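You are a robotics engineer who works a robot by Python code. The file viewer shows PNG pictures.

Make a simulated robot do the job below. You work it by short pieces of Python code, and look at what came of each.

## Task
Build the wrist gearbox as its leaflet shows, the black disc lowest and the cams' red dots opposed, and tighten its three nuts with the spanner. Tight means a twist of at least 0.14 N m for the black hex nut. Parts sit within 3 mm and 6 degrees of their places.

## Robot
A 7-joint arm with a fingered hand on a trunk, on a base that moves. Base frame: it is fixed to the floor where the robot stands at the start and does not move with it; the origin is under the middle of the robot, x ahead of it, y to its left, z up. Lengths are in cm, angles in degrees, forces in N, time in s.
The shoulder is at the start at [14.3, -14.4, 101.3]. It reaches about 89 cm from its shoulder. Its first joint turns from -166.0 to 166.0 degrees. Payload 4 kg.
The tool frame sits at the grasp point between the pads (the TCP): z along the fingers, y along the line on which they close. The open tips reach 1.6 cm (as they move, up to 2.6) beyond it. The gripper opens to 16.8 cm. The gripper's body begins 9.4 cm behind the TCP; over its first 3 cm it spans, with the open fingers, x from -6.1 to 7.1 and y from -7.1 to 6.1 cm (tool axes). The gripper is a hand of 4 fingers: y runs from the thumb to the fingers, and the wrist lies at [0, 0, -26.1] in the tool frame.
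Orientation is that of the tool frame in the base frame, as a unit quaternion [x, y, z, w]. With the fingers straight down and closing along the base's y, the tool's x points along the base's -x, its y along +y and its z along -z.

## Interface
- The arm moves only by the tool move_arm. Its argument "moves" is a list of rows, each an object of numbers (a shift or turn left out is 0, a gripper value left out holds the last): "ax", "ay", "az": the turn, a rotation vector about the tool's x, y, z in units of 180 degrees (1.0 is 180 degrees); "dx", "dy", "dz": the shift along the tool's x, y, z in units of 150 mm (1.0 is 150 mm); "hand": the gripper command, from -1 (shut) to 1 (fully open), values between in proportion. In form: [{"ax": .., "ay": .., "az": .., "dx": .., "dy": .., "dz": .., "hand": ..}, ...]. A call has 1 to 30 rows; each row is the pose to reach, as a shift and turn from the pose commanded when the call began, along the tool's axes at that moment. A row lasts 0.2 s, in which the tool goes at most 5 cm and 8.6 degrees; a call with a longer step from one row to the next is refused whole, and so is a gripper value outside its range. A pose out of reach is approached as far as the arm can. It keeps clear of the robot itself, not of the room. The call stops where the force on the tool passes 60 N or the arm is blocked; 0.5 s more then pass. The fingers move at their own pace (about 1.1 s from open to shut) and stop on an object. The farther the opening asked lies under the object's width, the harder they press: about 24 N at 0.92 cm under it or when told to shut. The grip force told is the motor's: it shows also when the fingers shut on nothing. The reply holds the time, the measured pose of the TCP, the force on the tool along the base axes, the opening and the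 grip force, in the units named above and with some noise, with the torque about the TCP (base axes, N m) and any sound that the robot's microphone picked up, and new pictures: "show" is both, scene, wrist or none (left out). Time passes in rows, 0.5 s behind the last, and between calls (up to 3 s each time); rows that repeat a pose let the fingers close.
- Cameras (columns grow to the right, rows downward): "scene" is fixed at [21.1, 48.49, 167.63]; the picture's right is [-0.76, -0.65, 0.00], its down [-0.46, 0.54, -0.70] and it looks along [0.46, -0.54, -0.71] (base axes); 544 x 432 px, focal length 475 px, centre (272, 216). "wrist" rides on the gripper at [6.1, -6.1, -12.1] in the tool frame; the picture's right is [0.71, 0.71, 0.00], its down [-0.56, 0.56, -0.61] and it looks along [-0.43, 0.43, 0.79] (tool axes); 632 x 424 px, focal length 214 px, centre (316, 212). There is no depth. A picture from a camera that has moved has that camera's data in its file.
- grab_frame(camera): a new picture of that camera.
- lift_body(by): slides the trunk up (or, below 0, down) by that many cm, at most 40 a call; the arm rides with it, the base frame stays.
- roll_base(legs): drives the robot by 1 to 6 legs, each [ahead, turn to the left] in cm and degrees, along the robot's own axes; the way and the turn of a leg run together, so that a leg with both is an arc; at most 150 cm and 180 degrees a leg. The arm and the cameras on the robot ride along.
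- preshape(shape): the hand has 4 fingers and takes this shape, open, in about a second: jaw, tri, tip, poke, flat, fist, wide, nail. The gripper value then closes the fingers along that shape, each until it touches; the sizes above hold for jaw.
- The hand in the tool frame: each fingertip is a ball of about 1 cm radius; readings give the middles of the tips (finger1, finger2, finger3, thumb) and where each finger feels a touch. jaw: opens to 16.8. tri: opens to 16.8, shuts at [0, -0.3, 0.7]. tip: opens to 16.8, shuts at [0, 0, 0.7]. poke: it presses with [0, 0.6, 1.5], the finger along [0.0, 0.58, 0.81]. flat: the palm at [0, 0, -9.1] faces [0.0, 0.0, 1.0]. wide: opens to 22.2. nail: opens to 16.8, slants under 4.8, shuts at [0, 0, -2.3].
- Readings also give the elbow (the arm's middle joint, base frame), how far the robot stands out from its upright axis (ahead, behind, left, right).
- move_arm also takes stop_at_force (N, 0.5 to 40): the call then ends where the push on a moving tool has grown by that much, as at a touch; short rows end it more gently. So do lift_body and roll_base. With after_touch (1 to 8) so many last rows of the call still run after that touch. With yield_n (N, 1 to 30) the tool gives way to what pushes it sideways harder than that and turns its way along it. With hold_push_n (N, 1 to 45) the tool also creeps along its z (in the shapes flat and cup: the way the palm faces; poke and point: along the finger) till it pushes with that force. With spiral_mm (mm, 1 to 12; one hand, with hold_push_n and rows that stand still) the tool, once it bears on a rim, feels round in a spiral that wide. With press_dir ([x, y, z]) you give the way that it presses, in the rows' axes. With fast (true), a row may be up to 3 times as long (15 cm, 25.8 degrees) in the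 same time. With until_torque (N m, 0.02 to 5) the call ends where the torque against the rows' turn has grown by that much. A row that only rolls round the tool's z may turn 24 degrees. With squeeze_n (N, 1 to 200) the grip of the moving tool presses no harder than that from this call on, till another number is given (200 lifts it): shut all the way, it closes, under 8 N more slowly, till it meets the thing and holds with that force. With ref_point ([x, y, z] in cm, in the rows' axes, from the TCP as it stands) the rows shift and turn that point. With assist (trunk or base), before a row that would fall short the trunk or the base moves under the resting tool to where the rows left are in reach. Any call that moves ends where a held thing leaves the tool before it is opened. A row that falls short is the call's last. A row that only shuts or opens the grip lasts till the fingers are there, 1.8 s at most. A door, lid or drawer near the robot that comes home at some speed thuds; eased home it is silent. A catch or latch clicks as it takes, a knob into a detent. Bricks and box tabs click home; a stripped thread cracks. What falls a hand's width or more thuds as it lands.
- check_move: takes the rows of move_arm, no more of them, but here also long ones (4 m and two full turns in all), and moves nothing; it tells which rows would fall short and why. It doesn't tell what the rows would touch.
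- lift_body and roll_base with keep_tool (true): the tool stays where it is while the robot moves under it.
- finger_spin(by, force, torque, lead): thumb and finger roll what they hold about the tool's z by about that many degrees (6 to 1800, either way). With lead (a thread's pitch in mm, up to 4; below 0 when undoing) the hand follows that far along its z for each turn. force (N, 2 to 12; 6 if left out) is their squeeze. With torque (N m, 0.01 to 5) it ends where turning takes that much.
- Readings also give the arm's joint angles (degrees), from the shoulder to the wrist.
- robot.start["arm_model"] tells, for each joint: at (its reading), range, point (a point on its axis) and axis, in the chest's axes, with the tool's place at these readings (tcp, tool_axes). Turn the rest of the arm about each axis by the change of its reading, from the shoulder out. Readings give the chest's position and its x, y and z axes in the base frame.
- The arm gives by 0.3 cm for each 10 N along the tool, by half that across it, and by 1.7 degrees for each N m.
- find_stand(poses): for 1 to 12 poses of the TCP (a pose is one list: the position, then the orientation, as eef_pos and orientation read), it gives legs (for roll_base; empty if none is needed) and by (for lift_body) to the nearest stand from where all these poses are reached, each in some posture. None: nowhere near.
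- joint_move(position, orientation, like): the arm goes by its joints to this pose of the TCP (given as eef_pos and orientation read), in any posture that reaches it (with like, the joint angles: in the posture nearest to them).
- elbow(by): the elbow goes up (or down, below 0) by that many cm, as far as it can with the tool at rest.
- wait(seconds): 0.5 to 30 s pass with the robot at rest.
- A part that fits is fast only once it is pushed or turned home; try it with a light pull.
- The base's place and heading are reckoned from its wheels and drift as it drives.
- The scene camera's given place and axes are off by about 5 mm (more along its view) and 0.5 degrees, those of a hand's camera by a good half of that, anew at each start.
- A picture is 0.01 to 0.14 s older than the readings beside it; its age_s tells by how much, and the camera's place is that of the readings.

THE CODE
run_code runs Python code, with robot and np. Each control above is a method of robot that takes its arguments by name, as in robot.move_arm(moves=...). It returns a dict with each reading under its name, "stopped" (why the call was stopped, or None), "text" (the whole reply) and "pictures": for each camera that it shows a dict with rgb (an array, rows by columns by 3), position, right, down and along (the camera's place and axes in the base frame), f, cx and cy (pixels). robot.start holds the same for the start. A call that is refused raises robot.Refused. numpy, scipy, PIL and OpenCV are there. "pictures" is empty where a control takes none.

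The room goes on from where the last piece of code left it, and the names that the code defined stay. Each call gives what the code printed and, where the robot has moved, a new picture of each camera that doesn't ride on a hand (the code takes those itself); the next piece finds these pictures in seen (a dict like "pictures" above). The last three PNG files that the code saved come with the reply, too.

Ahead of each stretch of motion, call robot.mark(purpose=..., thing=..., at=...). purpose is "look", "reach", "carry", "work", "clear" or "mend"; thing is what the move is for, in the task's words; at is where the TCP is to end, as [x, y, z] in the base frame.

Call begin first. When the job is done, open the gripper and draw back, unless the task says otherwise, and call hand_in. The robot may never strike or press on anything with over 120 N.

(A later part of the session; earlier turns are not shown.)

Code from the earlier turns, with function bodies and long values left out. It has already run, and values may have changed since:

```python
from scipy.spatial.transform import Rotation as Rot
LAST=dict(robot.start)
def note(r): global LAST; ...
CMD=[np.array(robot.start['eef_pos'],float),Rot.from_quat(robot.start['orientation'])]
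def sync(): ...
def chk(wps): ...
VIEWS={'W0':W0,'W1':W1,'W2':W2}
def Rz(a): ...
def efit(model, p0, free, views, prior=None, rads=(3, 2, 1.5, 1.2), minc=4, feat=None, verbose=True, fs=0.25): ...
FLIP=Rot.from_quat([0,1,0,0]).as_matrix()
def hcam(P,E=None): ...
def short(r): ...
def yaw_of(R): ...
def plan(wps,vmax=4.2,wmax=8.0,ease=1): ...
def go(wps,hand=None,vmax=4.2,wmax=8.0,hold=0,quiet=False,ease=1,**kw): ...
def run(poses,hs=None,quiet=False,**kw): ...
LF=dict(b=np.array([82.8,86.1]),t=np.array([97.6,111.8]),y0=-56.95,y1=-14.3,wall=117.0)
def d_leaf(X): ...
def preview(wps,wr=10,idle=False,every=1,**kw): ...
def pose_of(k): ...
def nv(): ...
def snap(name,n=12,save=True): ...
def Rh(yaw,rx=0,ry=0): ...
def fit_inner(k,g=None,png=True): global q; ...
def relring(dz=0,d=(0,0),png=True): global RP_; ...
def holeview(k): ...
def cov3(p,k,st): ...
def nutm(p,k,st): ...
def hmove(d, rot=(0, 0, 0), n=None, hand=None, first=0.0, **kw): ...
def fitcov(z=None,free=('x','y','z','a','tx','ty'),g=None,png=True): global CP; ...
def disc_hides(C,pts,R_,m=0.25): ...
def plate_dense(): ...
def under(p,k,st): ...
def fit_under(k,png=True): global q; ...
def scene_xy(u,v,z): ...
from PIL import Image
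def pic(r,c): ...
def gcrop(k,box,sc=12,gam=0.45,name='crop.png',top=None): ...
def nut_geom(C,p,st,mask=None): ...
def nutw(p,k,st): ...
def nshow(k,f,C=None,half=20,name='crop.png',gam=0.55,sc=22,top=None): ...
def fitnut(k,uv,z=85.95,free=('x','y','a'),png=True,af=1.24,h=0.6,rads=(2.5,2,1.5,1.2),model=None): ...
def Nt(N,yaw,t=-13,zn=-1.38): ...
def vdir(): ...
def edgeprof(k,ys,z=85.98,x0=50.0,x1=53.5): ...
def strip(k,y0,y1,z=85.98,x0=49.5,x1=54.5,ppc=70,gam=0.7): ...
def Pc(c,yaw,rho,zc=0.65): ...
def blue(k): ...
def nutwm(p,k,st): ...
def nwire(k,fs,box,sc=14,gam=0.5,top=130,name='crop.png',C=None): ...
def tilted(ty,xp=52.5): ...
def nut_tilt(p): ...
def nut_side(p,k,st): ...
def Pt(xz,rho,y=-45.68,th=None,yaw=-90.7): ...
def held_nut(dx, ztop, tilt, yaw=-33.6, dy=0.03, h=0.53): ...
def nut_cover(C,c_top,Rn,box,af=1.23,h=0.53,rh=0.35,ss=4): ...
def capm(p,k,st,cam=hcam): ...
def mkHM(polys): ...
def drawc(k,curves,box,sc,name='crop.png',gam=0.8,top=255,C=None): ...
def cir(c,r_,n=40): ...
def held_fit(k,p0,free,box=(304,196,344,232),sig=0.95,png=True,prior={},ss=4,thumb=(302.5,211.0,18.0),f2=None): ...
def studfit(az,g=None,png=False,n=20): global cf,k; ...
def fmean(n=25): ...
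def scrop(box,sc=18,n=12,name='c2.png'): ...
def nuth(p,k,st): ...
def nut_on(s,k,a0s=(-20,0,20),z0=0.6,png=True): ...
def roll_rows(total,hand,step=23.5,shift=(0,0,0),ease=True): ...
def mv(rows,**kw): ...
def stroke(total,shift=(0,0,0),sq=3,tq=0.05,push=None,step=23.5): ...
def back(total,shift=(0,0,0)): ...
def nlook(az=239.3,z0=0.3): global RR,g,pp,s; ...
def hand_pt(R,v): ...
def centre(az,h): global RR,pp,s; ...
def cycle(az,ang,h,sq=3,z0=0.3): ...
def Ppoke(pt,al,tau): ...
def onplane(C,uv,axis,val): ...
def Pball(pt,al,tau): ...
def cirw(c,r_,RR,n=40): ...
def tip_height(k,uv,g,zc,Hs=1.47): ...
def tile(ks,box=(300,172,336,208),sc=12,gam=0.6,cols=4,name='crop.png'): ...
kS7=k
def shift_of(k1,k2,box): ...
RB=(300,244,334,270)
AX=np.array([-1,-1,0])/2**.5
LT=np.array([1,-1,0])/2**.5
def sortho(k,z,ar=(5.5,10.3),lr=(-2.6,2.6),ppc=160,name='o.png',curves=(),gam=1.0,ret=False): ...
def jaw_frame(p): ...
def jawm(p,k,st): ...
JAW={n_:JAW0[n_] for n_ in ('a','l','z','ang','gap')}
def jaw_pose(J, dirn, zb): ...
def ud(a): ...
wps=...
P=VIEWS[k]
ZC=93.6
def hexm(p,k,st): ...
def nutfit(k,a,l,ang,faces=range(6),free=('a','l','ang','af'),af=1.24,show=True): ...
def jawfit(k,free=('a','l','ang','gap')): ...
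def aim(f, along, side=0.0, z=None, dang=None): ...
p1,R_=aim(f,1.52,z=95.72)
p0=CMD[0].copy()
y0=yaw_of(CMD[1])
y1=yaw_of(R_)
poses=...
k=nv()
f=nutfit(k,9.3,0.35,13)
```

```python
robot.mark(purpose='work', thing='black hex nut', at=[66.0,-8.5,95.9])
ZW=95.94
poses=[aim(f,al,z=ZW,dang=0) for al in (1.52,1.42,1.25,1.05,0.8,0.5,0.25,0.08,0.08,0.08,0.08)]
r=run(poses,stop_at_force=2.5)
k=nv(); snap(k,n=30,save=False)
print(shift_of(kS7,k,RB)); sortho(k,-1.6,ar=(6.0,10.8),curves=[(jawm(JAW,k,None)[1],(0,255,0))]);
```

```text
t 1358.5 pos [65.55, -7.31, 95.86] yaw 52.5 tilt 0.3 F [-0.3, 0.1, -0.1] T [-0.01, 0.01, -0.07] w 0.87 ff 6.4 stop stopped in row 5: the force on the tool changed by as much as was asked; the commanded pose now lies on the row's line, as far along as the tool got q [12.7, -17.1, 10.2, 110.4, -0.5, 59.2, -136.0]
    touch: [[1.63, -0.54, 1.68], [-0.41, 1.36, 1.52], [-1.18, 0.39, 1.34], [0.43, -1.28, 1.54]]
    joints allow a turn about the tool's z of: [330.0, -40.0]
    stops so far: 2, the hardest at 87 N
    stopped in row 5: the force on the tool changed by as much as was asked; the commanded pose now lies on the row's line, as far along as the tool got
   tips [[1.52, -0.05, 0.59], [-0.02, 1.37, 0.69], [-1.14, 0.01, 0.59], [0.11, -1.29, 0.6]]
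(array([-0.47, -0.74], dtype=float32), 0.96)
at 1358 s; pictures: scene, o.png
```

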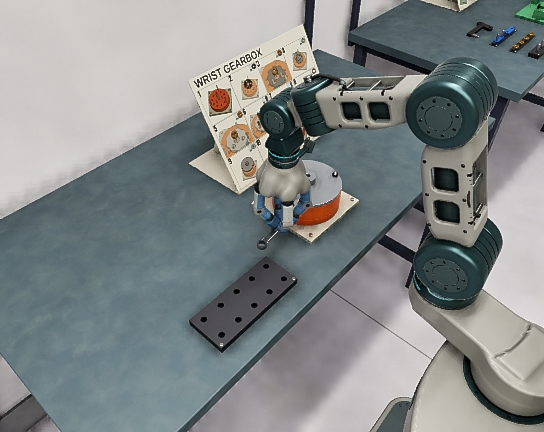

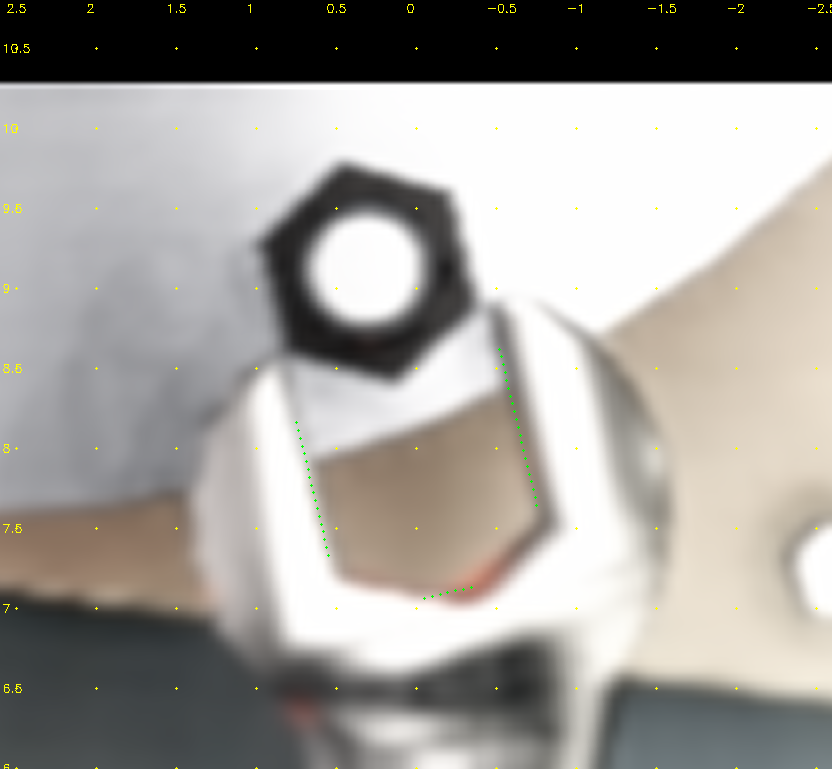

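```python
JAW.update(l=-0.055,ang=13.8,a=7.82)
f=nutfit(k,9.1,0.31,13.5,show=False)
ZW=95.87
poses=[aim(f,al,z=ZW,dang=0) for al in (f['along']+0.03,1.25,1.12,0.95,0.75,0.5,0.25,0.08,0.08,0.08,0.08)]
r=run(poses,stop_at_force=3)
k=nv(); snap(k,n=30,save=False)
print(shift_of(kS7,k,RB)); sortho(k,-1.6,ar=(6.0,10.8),curves=[(jawm(JAW,k,None)[1],(0,255,0))]);
```

```text
a=9.107(0.003) l=0.304(0.003) ang=13.800(0.700) af=1.260(0.004) | n [54] rms 0.10
nut from jaw: along 1.335 side 0.041 angle -0.0 | world [ 67.07 -16.22] vertex 291.3 tcp [65.59 -7.24 95.86]
t 1360.8 pos [66.07, -8.43, 95.88] yaw 52.3 tilt 0.2 F [-0.9, -0.2, -0.9] T [0.01, 0.06, -0.1] w 0.93 ff 6.8 stop None q [13.5, -16.6, 11.6, 108.6, 0.0, 60.1, -137.6]
    mean force: [-1.04, -0.71, -1.4]
    touch: [[1.6, -0.53, 1.71], [-0.41, 1.36, 1.5], [-1.11, 0.34, 1.38], [0.38, -1.19, 1.51]]
    joints allow a turn about the tool's z of: [330.0, -40.0]
    stops so far: 2, the hardest at 87 N
   tips [[1.52, -0.05, 0.59], [-0.02, 1.37, 0.69], [-1.14, 0.01, 0.59], [0.01, -1.21, 0.62]]
(array([-0.64, -0.78], dtype=float32), 0.961)
at 1361 s; pictures: scene, o.png
```

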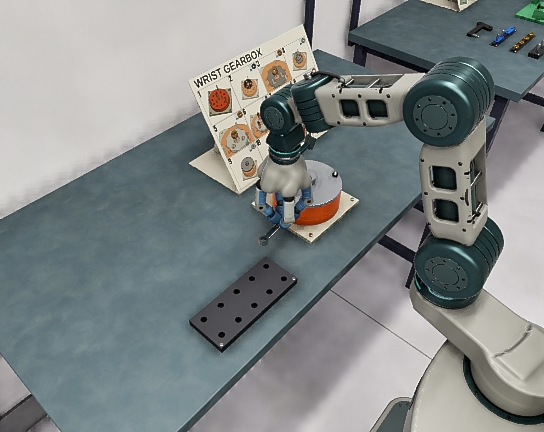

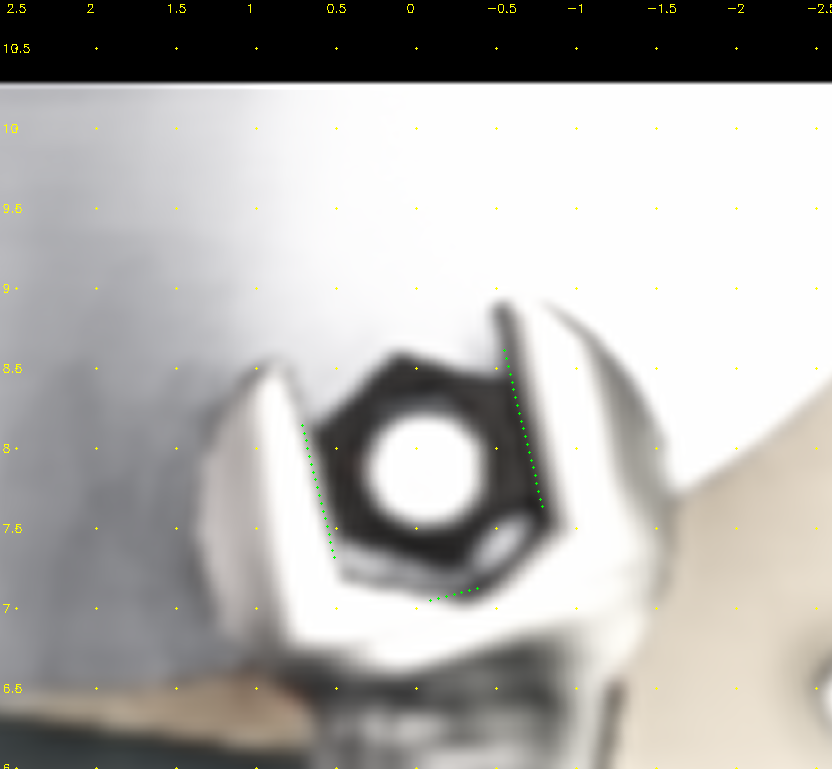

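```python
def studc(k,a=7.87,l=-0.05):
    # centre of the stud's bright top inside the black nut
    def m_(p,k,st):
        C=hcam(VIEWS[k]); th=np.radians(np.arange(0,360,10)); c=p['a']*AX+p['l']*LT+np.array([0,0,p['z']])
        return C,c+p['r']*np.c_[np.cos(th),np.sin(th),0*th],np.c_[-np.sin(th),np.cos(th),0*th],np.ones(len(th),bool),st
    g=efit(m_,dict(a=a,l=l,z=-1.2,r=0.37),('a','l','r'),[k],rads=(3,2,1.5),minc=6,verbose=False)
    return g['a'],g['l'],g['r']
def mforce(r):
    for l in r['text'].split('\n'):
        if l.startswith('mean force'): return np.array(eval(l.split(':')[1]))
    return np.array(r['ft_force'])
def twist(r,nh=(7.87,-0.05)):
    y=yaw_of(Rot.from_quat(r['orientation'])); rv=-(Rz(y)@(nh[0]*AX+nh[1]*LT))/100; F=mforce(r)
    e=rv/np.linalg.norm(rv); ft=e[0]*F[1]-e[1]*F[0]; fr=e@F
    tq=r['ft_torque'][2]+ft*np.linalg.norm(rv)
    print('yaw %.1f handle %.1f  twist %.3f (Ft %.2f Fr %.2f Fz %.2f Tz %.2f)'%(y,(y+45+180)%360-180,tq,ft,fr,F[2],r['ft_torque'][2]),'z',r['eef_pos'][2],'j7',r['joint angles'][-1],r['stopped'] or '')
    return tq
def sweep(total,step,nh,hold=5,shift=(0,0),z=None,**kw):
    # clockwise by 'total' about the point nh of the hand; shift: (along, left) correction of the hand, given over the first rows
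    n=int(np.ceil(abs(total)/step)); ref=FLIP@(nh[0]*AX+nh[1]*LT); rows=[]
    sh=FLIP@(shift[0]*AX+shift[1]*LT+np.array([0,0,0 if z is None else z-CMD[0][2]]))
    for i in list(range(1,n+1))+[n]*hold:
        g_=min(1,i/3); rows.append(dict(az=float(total*i/n/180),dx=float(sh[0]*g_/15),dy=float(sh[1]*g_/15),dz=float(sh[2]*g_/15)))
    r=note(robot.move_arm(moves=rows,ref_point=[float(x) for x in ref],**kw))
    if r['stopped'] or short(r): sync()
    else:
        w=CMD[0]+CMD[1].apply(ref+sh); CMD[1]=CMD[1]*Rot.from_rotvec([0,0,np.radians(total)]); CMD[0]=w-CMD[1].apply(ref)
    twist(r,nh); return r
print(FLIP, studc(k))
NH=studc(k)[:2]; twist(LAST,NH)
def slook():
    global k
    k=nv(); snap(k,n=24,save=False); sc_=studc(k); print('stud in hand',np.round(sc_,2),'ring',shift_of(kS7,k,RB),'touch',LAST.get('touch'))
    sortho(k,-1.6,ar=(6.0,9.6),lr=(-2,2),ppc=130,curves=[(jawm(JAW,k,None)[1],(0,255,0))]); return sc_
r=sweep(15,1.5,NH,shift=(0,-0.03),stop_at_force=3,until_torque=0.2)
slook()
```

```text
[[-1.  0.  0.]
 [ 0.  1.  0.]
 [ 0.  0. -1.]] (np.float64(7.886012284960642), np.float64(-0.05549275921182392), np.float64(0.33780564531713586))
yaw 52.3 handle 97.3  twist -0.012 (Ft 1.12 Fr -0.58 Fz -1.40 Tz -0.10) z 95.88 j7 -137.6 
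yaw 37.6 handle 82.6  twist 0.066 (Ft 0.33 Fr 1.01 Fz -1.66 Tz 0.04) z 95.94 j7 -124.2 
stud in hand [ 7.85 -0.03  0.34] ring (array([-0.14, -0.12], dtype=float32), 0.679) touch [[1.67, -0.52, 1.6], [-0.46, 1.37, 1.51], [-1.19, 0.43, 1.36], [0.41, -1.18, 1.51]]
at 1364 s; pictures: scene, o.png
```

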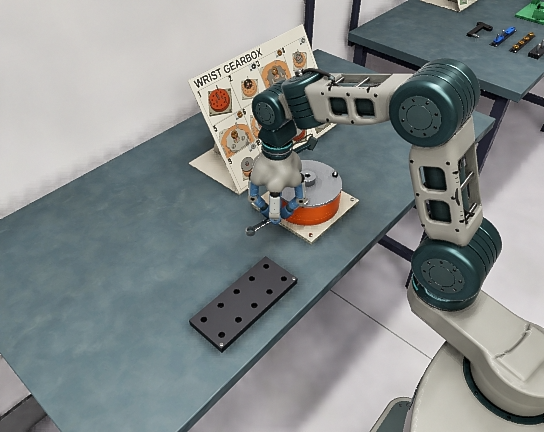

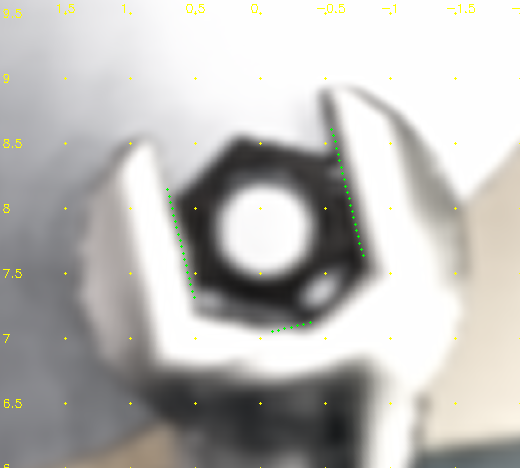

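```python
NH=(7.87,-0.04)
r=sweep(20,2,NH,shift=(-0.02,0),z=95.82,stop_at_force=3,until_torque=0.2)
slook()
```

```text
yaw 21.6 handle 66.6  twist -0.071 (Ft -0.91 Fr 1.16 Fz -1.60 Tz 0.00) z 95.99 j7 -109.8 stopped in row 10: the force on the tool changed by as much as was asked; the commanded pose now lies on the row's line, as far along as the tool got
stud in hand [ 7.81 -0.02  0.33] ring (array([-0.21, -0.67], dtype=float32), 0.893) touch [[1.61, -0.48, 1.6], [-0.41, 1.37, 1.47], [-1.11, 0.38, 1.35], [0.37, -1.19, 1.52]]
at 1367 s; pictures: scene, o.png
```

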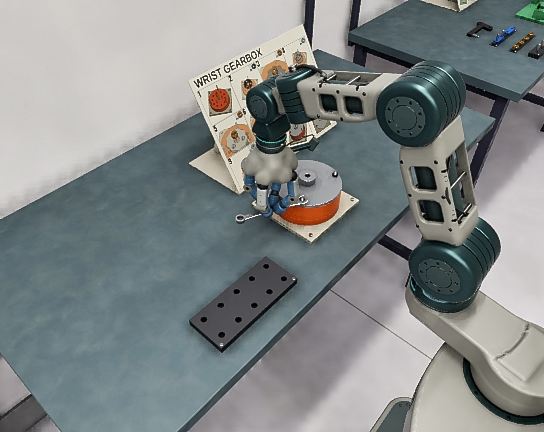

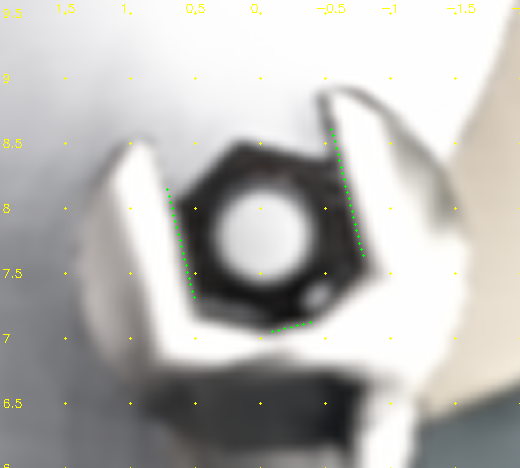

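```python
NH=(7.81,-0.02); print(CMD[0])
r=sweep(25,2,NH,shift=(-0.1,0),z=CMD[0][2]-0.12,stop_at_force=3.5,until_torque=0.2)
slook()
```

```text
[70.25 -8.93 95.99]
yaw 0.2 handle 45.2  twist 0.097 (Ft -0.43 Fr 0.85 Fz -1.10 Tz 0.13) z 95.72 j7 -91.5 stopped in row 13: the torque grew by the amount asked; the commanded pose is now the measured one
stud in hand [7.8  0.07 0.34] ring (array([ 0.48, -1.26], dtype=float32), 0.784) touch [[1.49, -0.41, 1.49], [-0.44, 1.37, 1.47], [-1.16, 0.44, 1.52], [0.41, -1.22, 1.55]]
at 1372 s; pictures: scene, o.png
```

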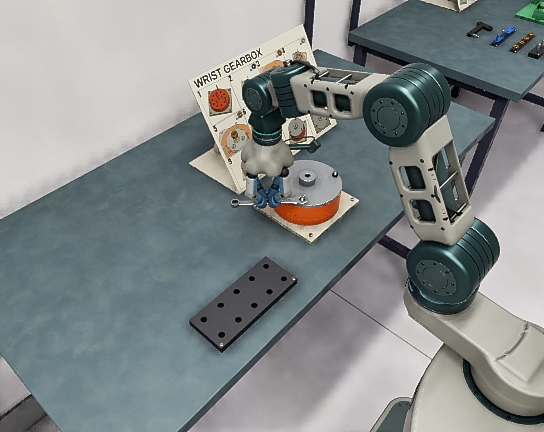

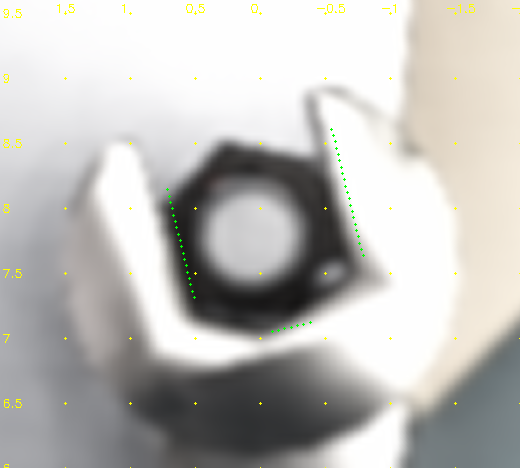

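```python
r=note(robot.wait(seconds=1.0)); print(r['text']); twist(r,(7.8,0.07))
```

```text
t: 1372.9
eef_pos: [72.63, -10.51, 95.72]
orientation: [-0.002, 1.0, 0.001, -0.002]
ft_force: [0.1, -1.1, -0.9]
mean force: [0.24, -0.54, -0.64]
ft_torque: [-0.01, 0.0, 0.12]
grip_width: 0.93
finger_force: 6.1
shape: wide
fingertips: [[1.58, 0.0, 0.59], [-0.02, 1.37, 0.69], [-1.14, 0.01, 0.59], [0.01, -1.21, 0.62]]
touch: [[1.55, -0.55, 1.46], [-0.38, 1.42, 1.53], [-1.23, 0.41, 1.57], [0.45, -1.13, 1.55]]
joint angles: [7.7, -4.8, 24.1, 91.0, -0.1, 65.0, -91.5]
elbow: [45.15, -9.75, 130.89]
trunk travel left (down, up): [-56.7, 2.3]
robot x, y, heading: [8.83, -7.95, 1.7]
stands out: [70.2, 25.5, 26.7, 26.7]
chest position: [8.64, -8.04, 108.31]
chest axes: [[0.9996, 0.0283, -0.0001], [-0.0283, 0.9996, 0.0], [0.0001, 0.0, 1.0]]
stops so far: 2, the hardest at 87 N
yaw 0.2 handle 45.2  twist 0.077 (Ft -0.55 Fr -0.22 Fz -0.64 Tz 0.12) z 95.72 j7 -91.5
at 1373 s; pictures: scene
```

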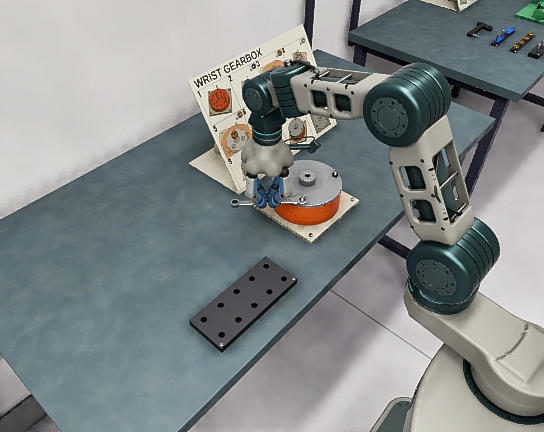

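```python
NH=(7.8,0.07); print(CMD[0])
r=sweep(15,1.5,NH,shift=(-0.05,0.11),z=95.8,stop_at_force=4,until_torque=0.2,hold=6)
slook()
```

```text
[ 72.64 -10.52  95.72]
yaw -6.8 handle 38.2  twist 0.062 (Ft -1.51 Fr -2.75 Fz -1.50 Tz 0.18) z 95.79 j7 -85.5 stopped in row 6: the force on the tool changed by as much as was asked; the commanded pose now lies on the row's line, as far along as the tool got
stud in hand [7.81 0.1  0.34] ring (array([ 0.63, -1.33], dtype=float32), 0.846) touch [[1.5, -0.46, 1.57], [-0.4, 1.39, 1.5], [-1.18, 0.41, 1.5], [0.38, -1.19, 1.57]]
at 1375 s; pictures: scene, o.png
```

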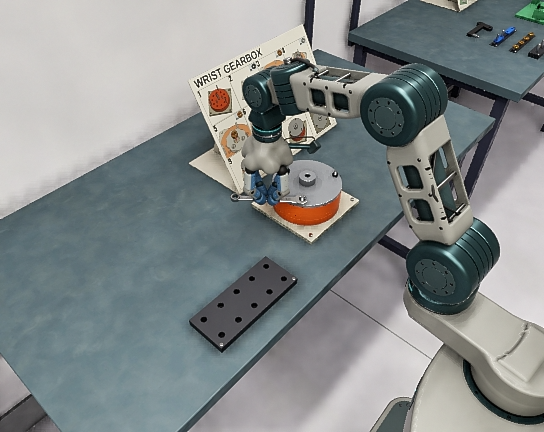

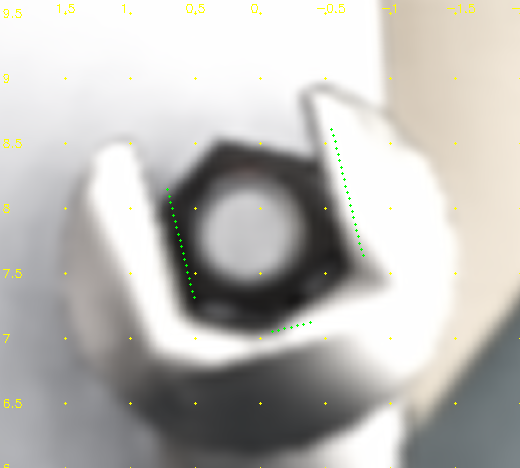

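```python
for kk in list(VIEWS)[-5:]:
    P=VIEWS[kk]; a_,l_,_=studc(kk,7.82,0.02); n_=a_*AX+l_*LT; pp,RR=pose_of(kk)
    pc,Rc=P['cmd']; rd=P['rd']; Rm=Rot.from_quat(rd['orientation'])
    print(kk,'stud',round(a_,2),round(l_,2),'by cmd',np.round((pc+Rz(yaw_of(Rc))@n_)[:2],2),'by meas',np.round((np.array(rd['eef_pos'])+Rz(yaw_of(Rm))@n_)[:2],2),'cam',np.round((pp+RR@n_)[:2],2),'yaw cmd %.1f meas %.1f'%(yaw_of(Rc),yaw_of(Rm)),'cmd-meas',np.round(pc-rd['eef_pos'],2),rd['joint angles'])
```

```text
W599 stud 7.89 -0.06 by cmd [ 67.01 -16.29] by meas [ 67.02 -16.26] cam [ 67.08 -16.2 ] yaw cmd 52.5 meas 52.3 cmd-meas [-0.03 -0.03 -0.01] [13.5, -16.6, 11.6, 108.6, 0.0, 60.1, -137.6]
W600 stud 7.85 -0.03 by cmd [ 67.01 -16.27] by meas [ 67.12 -16.2 ] cam [ 67.05 -16.17] yaw cmd 37.5 meas 37.6 cmd-meas [-0.1  -0.06 -0.07] [11.3, -13.2, 15.1, 103.7, 0.1, 61.3, -124.2]
W601 stud 7.81 -0.02 by cmd [ 67.12 -16.08] by meas [ 67.12 -16.08] cam [ 67.08 -16.08] yaw cmd 21.6 meas 21.6 cmd-meas [0. 0. 0.] [9.5, -9.4, 19.1, 98.1, -0.4, 62.9, -109.8]
W602 stud 7.8 0.07 by cmd [ 67.19 -16.11] by meas [ 67.19 -16.11] cam [ 67.15 -16.11] yaw cmd 0.2 meas 0.2 cmd-meas [0. 0. 0.] [7.7, -4.8, 24.1, 91.0, -0.1, 65.1, -91.5]
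W603 stud 7.81 0.1 by cmd [ 67.26 -16.04] by meas [ 67.26 -16.04] cam [ 67.23 -16.16] yaw cmd -6.8 meas -6.8 cmd-meas [0. 0. 0.] [7.3, -3.3, 25.5, 88.8, -0.2, 65.8, -85.5]
at 1375 s; pictures: none, as the robot has not moved
```

```python
NH=(7.81,0.1)
r=sweep(3,1,NH,shift=(0.02,0.14),z=95.76,hold=8,stop_at_force=6)
slook(); print(r['text'])
```

```text
yaw -10.1 handle 34.9  twist 0.380 (Ft 2.44 Fr -1.70 Fz -0.28 Tz 0.19) z 95.66 j7 -82.6 
stud in hand [7.81 0.11 0.34] ring (array([ 0.76, -1.5 ], dtype=float32), 0.874) touch [[1.54, -0.53, 1.42], [-0.42, 1.47, 1.51], [-1.22, 0.41, 1.46], [0.45, -1.13, 1.55]]
t: 1377.0
eef_pos: [73.62, -11.59, 95.66]
orientation: [0.088, 0.996, 0.001, -0.005]
ft_force: [-3.3, 0.8, -0.1]
mean force: [-2.8, 0.99, -0.28]
ft_torque: [0.01, 0.05, 0.19]
grip_width: 0.92
finger_force: 6.5
shape: wide
fingertips: [[1.58, 0.0, 0.59], [0.01, 1.58, 0.72], [-1.14, 0.01, 0.59], [0.03, -1.43, 0.56]]
touch: [[1.54, -0.53, 1.42], [-0.42, 1.47, 1.51], [-1.22, 0.41, 1.46], [0.45, -1.13, 1.55]]
joint angles: [7.2, -2.5, 26.6, 87.3, -0.4, 66.6, -82.6]
elbow: [46.43, -10.4, 129.78]
joints allow a turn about the tool's z of: [260.0, -90.0]
trunk travel left (down, up): [-56.7, 2.3]
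robot x, y, heading: [8.83, -7.95, 1.7]
stands out: [71.2, 25.5, 26.7, 26.7]
chest position: [8.61, -8.03, 108.31]
chest axes: [[0.9996, 0.0283, 0.0002], [-0.0283, 0.9996, -0.0002], [-0.0002, 0.0001, 1.0]]
stops so far: 2, the hardest at 87 N
at 1377 s; pictures: scene, o.png
```

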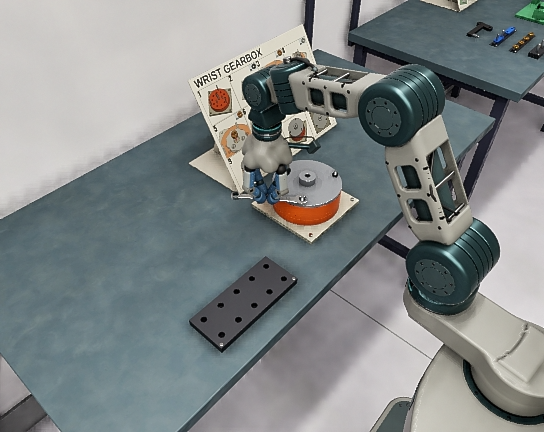

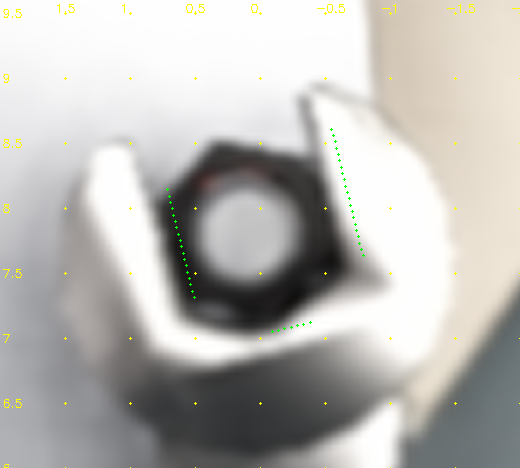

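```python
f=nutfit(k,7.81,0.11,21,faces=(0,5,2,3),free=('ang',),af=1.26,show=False)
robot.mark(purpose='clear', thing='black hex nut', at=[74.8,-10.0,95.8])
NH=(7.81,0.11)
r=sweep(-4.5,1.5,NH,shift=(0.0,0.07),z=95.8,hold=4)
slook(); f=nutfit(k,7.81,0.03,16,faces=(0,5,2,3),free=('a','l','ang'),af=1.26,show=False)
```

```text
ang=12.251(1.782) | n [26] rms 0.41
nut from jaw: along 0.030 side 0.163 angle -1.5 | world [ 67.22 -16.12] vertex 227.3 tcp [ 73.57 -11.54  95.66]
yaw -5.8 handle 39.2  twist -0.035 (Ft 0.58 Fr -0.39 Fz -0.98 Tz -0.08) z 95.9 j7 -86.1 
stud in hand [7.91 0.04 0.34] ring (array([ 0.13, -1.2 ], dtype=float32), 0.856) touch [[1.54, -0.51, 1.6], [-0.37, 1.4, 1.51], [-1.23, 0.4, 1.41], [0.39, -1.17, 1.4]]
a=7.915(0.003) l=0.051(0.005) ang=16.267(0.986) | n [36] rms 0.13
nut from jaw: along 0.118 side 0.080 angle 2.5 | world [ 67.12 -16.18] vertex 235.7 tcp [ 73.2  -11.11  95.94]
at 1379 s; pictures: scene, o.png
```

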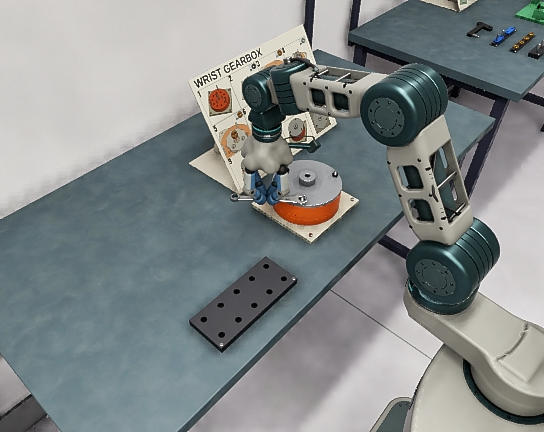

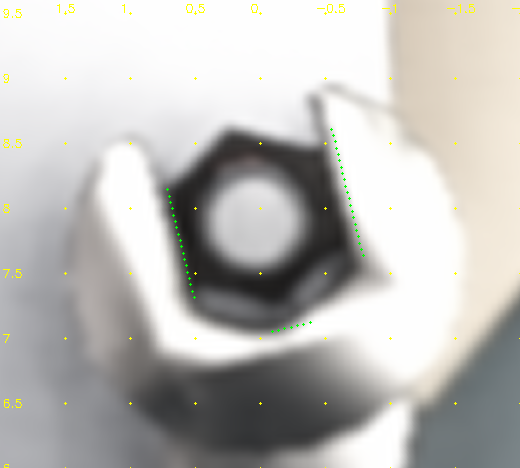

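```python
y0=yaw_of(CMD[1]); p0=CMD[0].copy(); u_w=np.r_[ud(y0+225+15),0]
r=run([(p0-u_w*d_+[0,0,z_],CMD[1]) for d_,z_ in ((0.2,0),(0.6,0),(1.1,0.02),(1.55,0.1),(1.75,0.5))],stop_at_force=4)
k=nv(); snap(k,n=16,save=False); j=jawfit(k); f=nutfit(k,9.5,0.5,16); print(shift_of(kS7,k,RB))
kB_done=k; print(LF)
dA=126.0
ph,RA_=jaw_pose(np.array([77.85,-22.5])-1.7*ud(dA),dA,95.45); print(ph,yaw_of(RA_))
p0=CMD[0].copy()
wps=[(p0+[0.2,0,1.7],Rh(y0-4)),(np.array([77.3,-19,98.4]),Rh(-48)),(np.array([79.5,-28,98.4]),Rh(-88)),(ph+[-0.3,0.1,0.6],Rh(yaw_of(RA_)+4)),(ph,RA_)]
chk(wps+[(ph-[0,0,1.6],RA_)])
def spanner_pts(p,R):
    y=yaw_of(R); return np.array([p+Rz(y)@(a_*AX+[0,0,-1.8]) for a_ in (7.8,3,-3,-7.6)])
print('leaflet clearance of the ring end',min(float(d_leaf(spanner_pts(*q)).min())-1.1 for q in plan(wps)))
preview(wps,wr=1,every=3)
```

```text
t 1380.0 pos [74.25, -9.84, 96.39] yaw -5.8 tilt 0.1 F [-0.5, 0.3, -0.7] T [0.05, 0.03, 0.01] w 0.92 ff 6.8 stop None q [6.4, -3.7, 27.3, 84.9, -0.4, 67.9, -84.9]
    touch: [[1.61, -0.51, 1.38], [-0.44, 1.37, 1.49], [-1.18, 0.42, 1.55], [0.42, -1.18, 1.52]]
    joints allow a turn about the tool's z of: [270.0, -90.0]
    stops so far: 2, the hardest at 87 N
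   tips [[1.55, 0.02, 0.61], [0.01, 1.41, 0.72], [-1.14, 0.01, 0.59], [0.01, -1.2, 0.56]]
a=7.789(0.007) l=-0.012(0.004) ang=15.905(0.636) gap=1.427(0.006) | n [46] rms 0.20
a=9.574(0.003) l=0.369(0.003) ang=16.111(0.764) af=1.262(0.004) | n [54] rms 0.18
nut from jaw: along 1.805 side -0.006 angle 2.3 | world [ 67.16 -16.25] vertex 235.6 tcp [74.32 -9.88 96.34]
(array([ 0.18, -1.25], dtype=float32), 0.85)
{'b': array([84.8, 86.1]), 't': array([ 99.4, 111.8]), 'y0': -56.2, 'y1': -13.4, 'wall': 119.3}
[ 81.75 -31.14  97.45] -112.80000000000001
would fall short: row 4, 5, 6 (row 4: the arm can't take that pose from this posture; short by 1.1 cm and 6.0 degrees; no clear posture reaches the last pose from here; it does with the base 10.0 cm ahead and 0.0 to the left; it does with the tool turned by [6.0, -14.0, 0.0] degrees about the base axes; with assist the robot looks for a place from which the rows are in reach)
fingertips at the last pose, as now bent (base frame): [[82.2, -29.8, 95.3], [82.8, -31.8, 95.2], [81.0, -32.3, 95.3], [80.4, -30.8, 95.3]]
leaflet clearance of the ring end 3.367372258065456
[ 74.6 -10.2  97.2] [  6.  -4.  28.  83.  -0.  70. -82.] e 0.00 clr 10.6 knuckle wall 38.4 low 99.4
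[ 76.2 -15.2  98.2] [  6.   3.  32.  74.  -0.  74. -65.] e 0.00 clr 10.1 knuckle wall 37.4 low 100.4
[ 77.7 -20.6  98.4] [  6.   9.  38.  63.  -0.  79. -49.] e 0.00 clr 9.0 knuckle wall 35.9 low 100.6
[ 79.  -25.8  98.4] [  6.  14.  47.  48.  -0.  85. -31.] e 0.00 clr 7.2 knuckle wall 34.0 low 100.6
[ 80.7 -29.9  98.2] [16.  5. 65. 15.  0. 99. -8.] e 0.08 clr 5.6 knuckle wall 32.3 low 100.3
at 1380 s; pictures: scene, o.png
```

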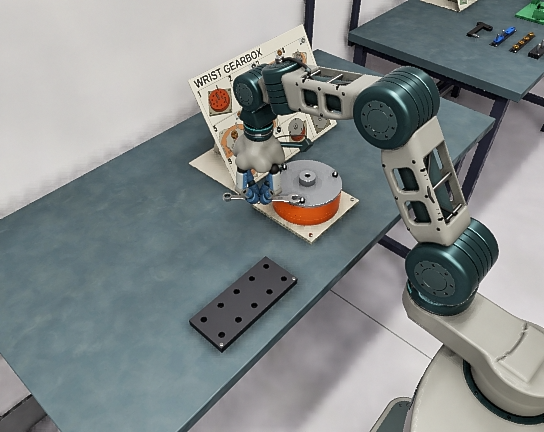

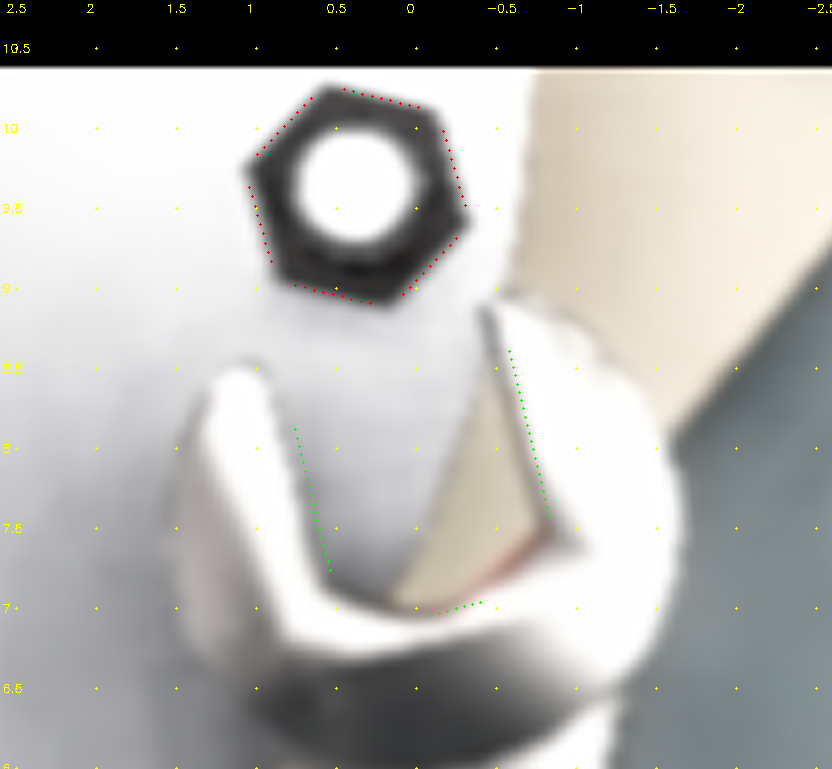

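```python
JAW.update(l=0.035,ang=14.3,a=7.82)
dC=150.0
ph,RC_=jaw_pose(np.array([66.98,-28.65])-1.7*ud(dC),dC,95.4); print(ph,yaw_of(RC_))
p0=CMD[0].copy(); y0=yaw_of(CMD[1])
wps=[(p0+[0.3,-0.3,1.8],Rh(y0-4)),(np.array([76.0,-21,98.5]),Rh(-45)),(ph+[0.6,3.0,0.9],Rh(yaw_of(RC_)+10)),(ph,RC_)]
chk(wps+[(ph-[0,0,1.6],RC_)])
print('leaflet clearance of the ring end',min(float(d_leaf(spanner_pts(*q)).min())-1.1 for q in plan(wps)))
for q in plan(wps,vmax=3.2,ease=2): print(np.round(q[0],1),np.round(spanner_pts(*q)[0],1))
```

```text
[ 74.07 -34.94  97.4 ] -89.30000000000001
every row is in reach
fingertips at the last pose, as now bent (base frame): [[73.8, -33.4, 95.2], [75.2, -35.0, 95.1], [73.8, -36.2, 95.2], [72.6, -35.0, 95.2]]
leaflet clearance of the ring end 5.09970229111261
[ 74.5 -10.1  96.9] [ 68.3 -14.9  95.1]
[ 74.7 -11.3  97.6] [ 68.1 -15.5  95.8]
[ 75.  -13.3  98.2] [ 68.  -16.6  96.4]
[ 75.3 -15.7  98.3] [ 67.9 -18.   96.5]
[ 75.6 -18.1  98.4] [ 67.9 -19.4  96.6]
[ 75.8 -20.4  98.4] [ 68.  -20.7  96.6]
[ 75.7 -22.9  98.5] [ 68.  -22.1  96.7]
[ 75.5 -25.3  98.4] [ 67.9 -23.5  96.6]
[ 75.2 -27.8  98.4] [ 67.9 -24.9  96.6]
[ 74.9 -30.2  98.3] [ 68.  -26.4  96.5]
[ 74.5 -32.6  97.9] [ 68.2 -27.9  96.1]
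[ 74.2 -34.2  97.6] [ 68.4 -29.   95.8]
[ 74.1 -34.9  97.4] [ 68.5 -29.5  95.6]
at 1380 s; pictures: scene
```

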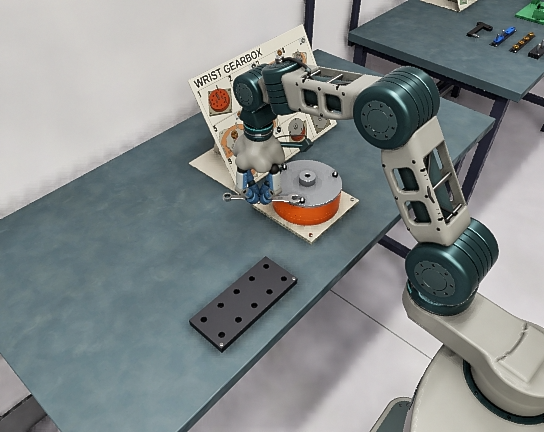

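```python
robot.mark(purpose='carry', thing='spanner', at=[72.6,-34.1,95.8])
r=go(wps,vmax=3.2,ease=2)
k=nv(); snap(k,n=24,save=False); j=jawfit(k); print(shift_of(kS7,k,RB))
sortho(k,ZC+0.35-pose_of(k)[0][2],ar=(6.0,10.8));
```

```text
t 1383.0 pos [73.87, -35.0, 97.35] yaw -89.7 tilt 0.3 F [0.7, 0.0, -0.9] T [0.0, -0.05, 0.05] w 0.92 ff 6.9 stop None q [16.3, 13.7, 41.6, 59.6, -1.0, 78.8, -27.6]
    touch: [[1.64, -0.48, 1.48], [-0.43, 1.37, 1.5], [-1.17, 0.41, 1.48], [0.39, -1.17, 1.51]]
    joints allow a turn about the tool's z of: [250.0, -150.0]
    stops so far: 2, the hardest at 87 N
a=7.784(0.006) l=0.033(0.003) ang=15.081(0.560) gap=1.445(0.006) | n [46] rms 0.14
None
at 1383 s; pictures: scene, o.png
```

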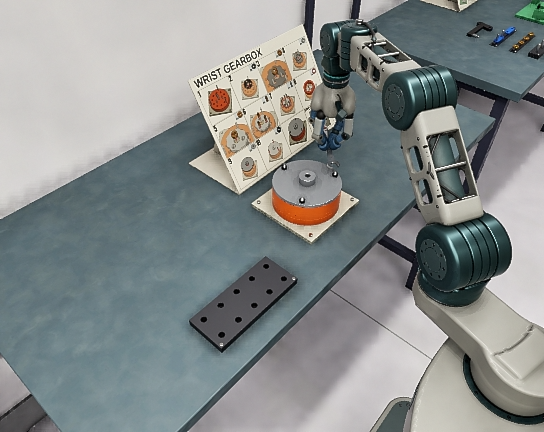

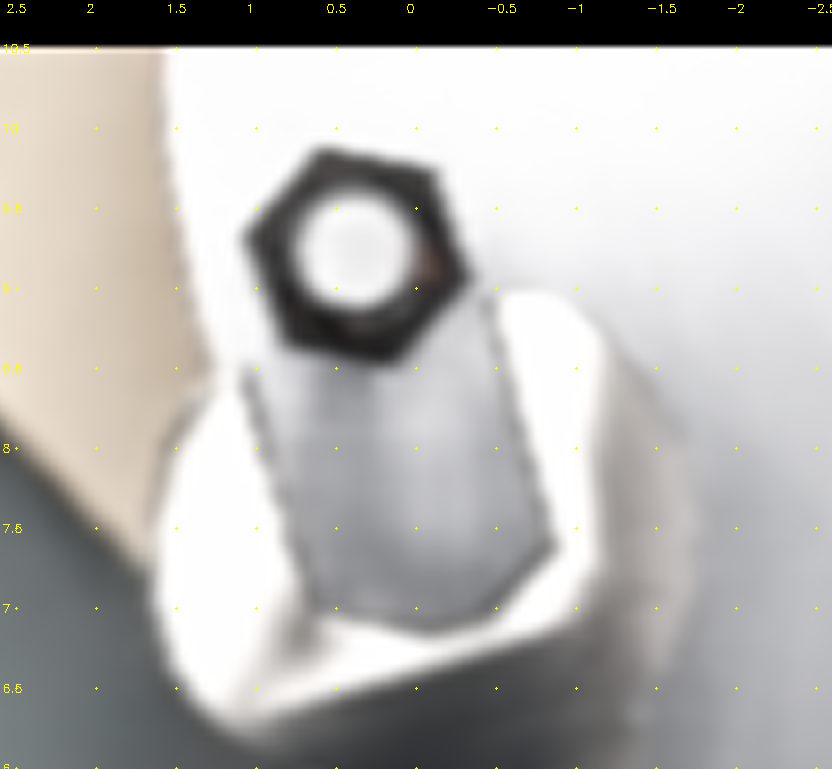

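```python
JAW.update(l=0.035,ang=14.8)
f=nutfit(k,9.2,0.37,19,show=False)
def lower(f,along,z):
    p1,R_=aim(f,along,z=z); p0=CMD[0].copy(); y0=yaw_of(CMD[1]); y1=y0+f['dang']; print(np.round(p1,2),round(y1,1))
    poses=[(np.r_[p0[:2]+(p1-p0)[:2]*a_,p0[2]+(p1[2]-p0[2])*b_],Rh(y0+(y1-y0)*a_)) for a_,b_ in ((0.3,0.12),(0.7,0.4),(1,0.7),(1,0.9),(1,1),(1,1),(1,1),(1,1))]
    return run(poses,stop_at_force=2.5)
r=lower(f,1.55,95.85)
k=nv(); snap(k,n=24,save=False)
j=jawfit(k); f=nutfit(k,9.3,0.4,15)
```

```text
a=9.193(0.003) l=0.369(0.003) ang=19.042(0.782) af=1.259(0.004) | n [54] rms 0.11
nut from jaw: along 1.413 side -0.028 angle 4.2 | world [ 67.13 -28.83] vertex 154.6 tcp [ 73.94 -35.02  97.42]
[ 74.65 -34.45  95.85] -85.1
t 1384.7 pos [74.42, -34.5, 95.93] yaw -85.8 tilt 0.2 F [-1.5, 0.1, -1.0] T [0.02, -0.05, 0.04] w 0.92 ff 7.1 stop None q [16.1, 13.1, 42.6, 61.0, -0.7, 76.5, -31.1]
    mean force: [0.17, -0.01, -0.52]
    touch: [[1.61, -0.5, 1.55], [-0.39, 1.39, 1.47], [-1.2, 0.36, 1.53], [0.43, -1.22, 1.48]]
    joints allow a turn about the tool's z of: [260.0, -150.0]
    stops so far: 2, the hardest at 87 N
   tips [[1.55, 0.02, 0.61], [0.01, 1.41, 0.72], [-1.14, 0.01, 0.59], [0.01, -1.2, 0.56]]
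a=7.773(0.006) l=0.023(0.003) ang=15.394(0.578) gap=1.432(0.006) | n [46] rms 0.14
a=9.201(0.003) l=0.365(0.003) ang=15.414(0.726) af=1.264(0.004) | n [54] rms 0.13
nut from jaw: along 1.419 side -0.034 angle 0.6 | world [ 67.16 -28.75] vertex 155.0 tcp [ 74.4  -34.44  95.87]
at 1385 s; pictures: scene, o.png
```

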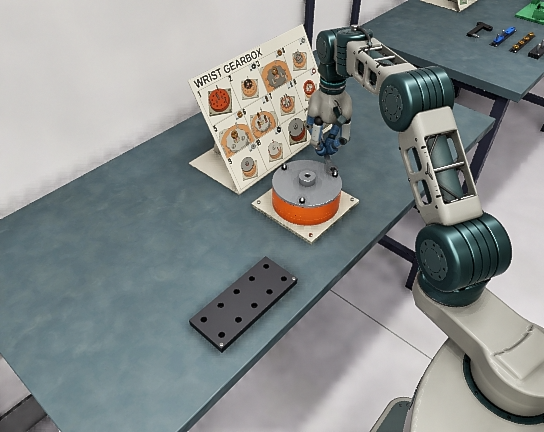

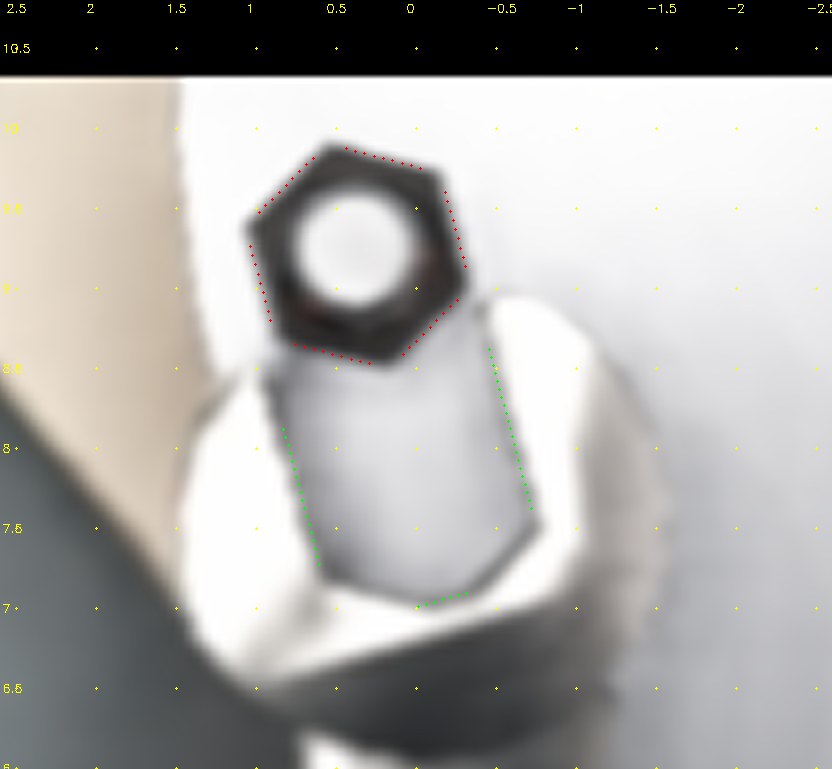

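```python
robot.mark(purpose='work', thing='black hex nut', at=[73.1,-33.9,95.8])
JAW.update(l=0.028)
f=nutfit(k,9.2,0.365,15.4,show=False)
ZW=95.73
def slide_on(f,z,lim=3.5):
    als=[a_ for a_ in (1.4,1.27,1.13,0.97,0.77,0.52,0.27) if a_<f['along']-0.03]
    poses=[aim(f,al,z=z,dang=0) for al in [f['along']]+als+[0.1]*4]
    return run(poses,stop_at_force=lim)
r=slide_on(f,ZW)
sc_=slook()
```

```text
a=9.201(0.003) l=0.365(0.003) ang=15.414(0.726) af=1.264(0.004) | n [54] rms 0.13
nut from jaw: along 1.421 side -0.027 angle 0.6 | world [ 67.16 -28.75] vertex 155.0 tcp [ 74.4  -34.44  95.87]
t 1387.1 pos [73.22, -34.04, 95.63] yaw -85.4 tilt 0.3 F [0.4, 0.1, -1.8] T [-0.02, -0.03, -0.03] w 0.92 ff 6.5 stop None q [15.2, 14.3, 39.2, 66.9, -0.7, 73.9, -31.8]
    mean force: [0.15, 0.44, -0.88]
    touch: [[1.53, -0.43, 1.42], [-0.36, 1.37, 1.46], [-1.18, 0.38, 1.55], [0.39, -1.17, 1.36]]
    joints allow a turn about the tool's z of: [210.0, -150.0]
    stops so far: 2, the hardest at 87 N
   tips [[1.55, 0.02, 0.61], [0.01, 1.41, 0.72], [-1.14, 0.01, 0.59], [0.01, -1.2, 0.56]]
stud in hand [7.96 0.05 0.34] ring (array([-0.86,  0.29], dtype=float32), 0.377) touch [[1.53, -0.43, 1.42], [-0.36, 1.37, 1.46], [-1.18, 0.38, 1.55], [0.39, -1.17, 1.36]]
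at 1387 s; pictures: scene, o.png
```

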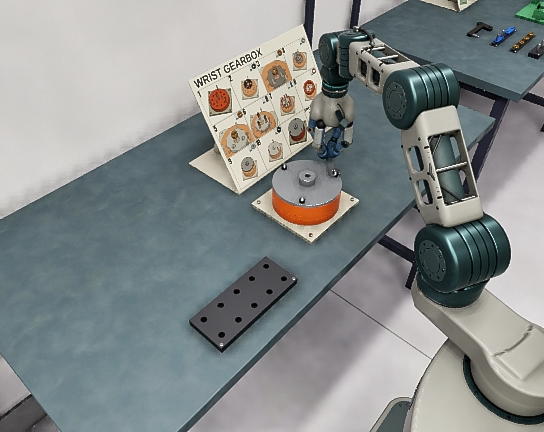

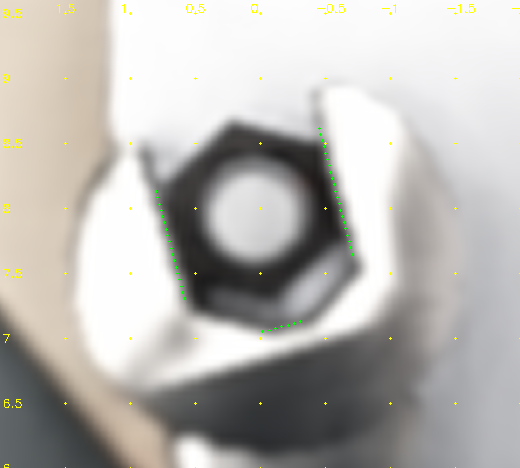

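```python
print(twist(LAST,(7.96,0.05)))
NH=(7.96,0.05)
r=sweep(30,2,NH,shift=(0.08,0.02),z=95.78,stop_at_force=4,until_torque=0.18,hold=6)
slook()
```

```text
yaw -85.4 handle -40.4  twist 0.005 (Ft 0.43 Fr -0.17 Fz -0.88 Tz -0.03) z 95.63 j7 -31.8 
0.004500787886077072
yaw -102.7 handle -57.7  twist 0.027 (Ft -1.67 Fr 1.30 Fz -0.40 Tz 0.16) z 95.78 j7 -18.0 stopped in row 10: the force on the tool changed by as much as was asked; the commanded pose now lies on the row's line, as far along as the tool got
stud in hand [7.86 0.04 0.39] ring (array([ 0.28, -1.72], dtype=float32), 0.907) touch [[1.54, -0.38, 1.54], [-0.35, 1.4, 1.49], [-1.28, 0.49, 1.48], [0.37, -1.22, 1.49]]
at 1390 s; pictures: scene, o.png
```

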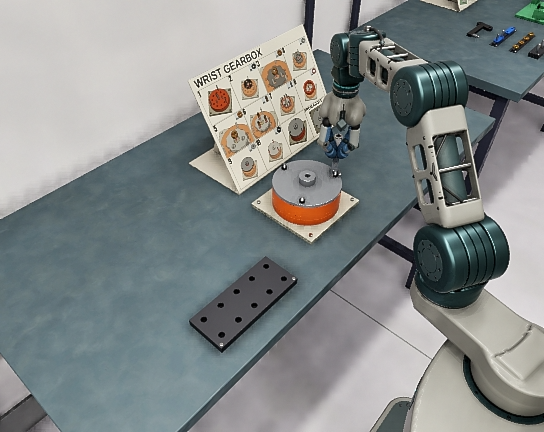

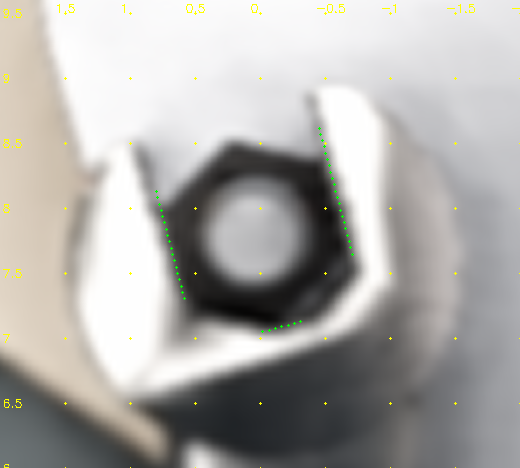

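```python
f=nutfit(k,7.83,0.06,20,faces=(0,5),free=('ang',),af=1.26,show=False)
NH=(7.83,0.06)
r=sweep(2.5,1,NH,shift=(-0.02,0.1),hold=8,stop_at_force=7)
slook(); f=nutfit(k,7.83,0.08,20,faces=(0,5),free=('a','l','ang'),af=1.26,show=False); print([l for l in r['text'].split('\n') if 'sound' in l or 'heard' in l])
```

```text
ang=16.643(1.417) | n [18] rms 0.22
nut from jaw: along 0.018 side 0.028 angle 1.8 | world [ 67.13 -28.89] vertex 139.0 tcp [ 71.37 -35.47  95.8 ]
yaw -105.7 handle -60.7  twist 0.070 (Ft -0.64 Fr -0.51 Fz -1.34 Tz 0.12) z 95.76 j7 -15.5 
stud in hand [7.87 0.04 0.38] ring (array([ 0.33, -1.49], dtype=float32), 0.835) touch [[1.55, -0.54, 1.53], [-0.39, 1.42, 1.45], [-1.15, 0.42, 1.47], [0.39, -1.2, 1.57]]
a=7.836(0.004) l=0.045(0.006) ang=17.673(1.181) | n [18] rms 0.05
nut from jaw: along 0.020 side 0.013 angle 2.9 | world [ 67.07 -28.88] vertex 137.2 tcp [ 70.97 -35.67  95.74]
[]
at 1392 s; pictures: scene, o.png
```

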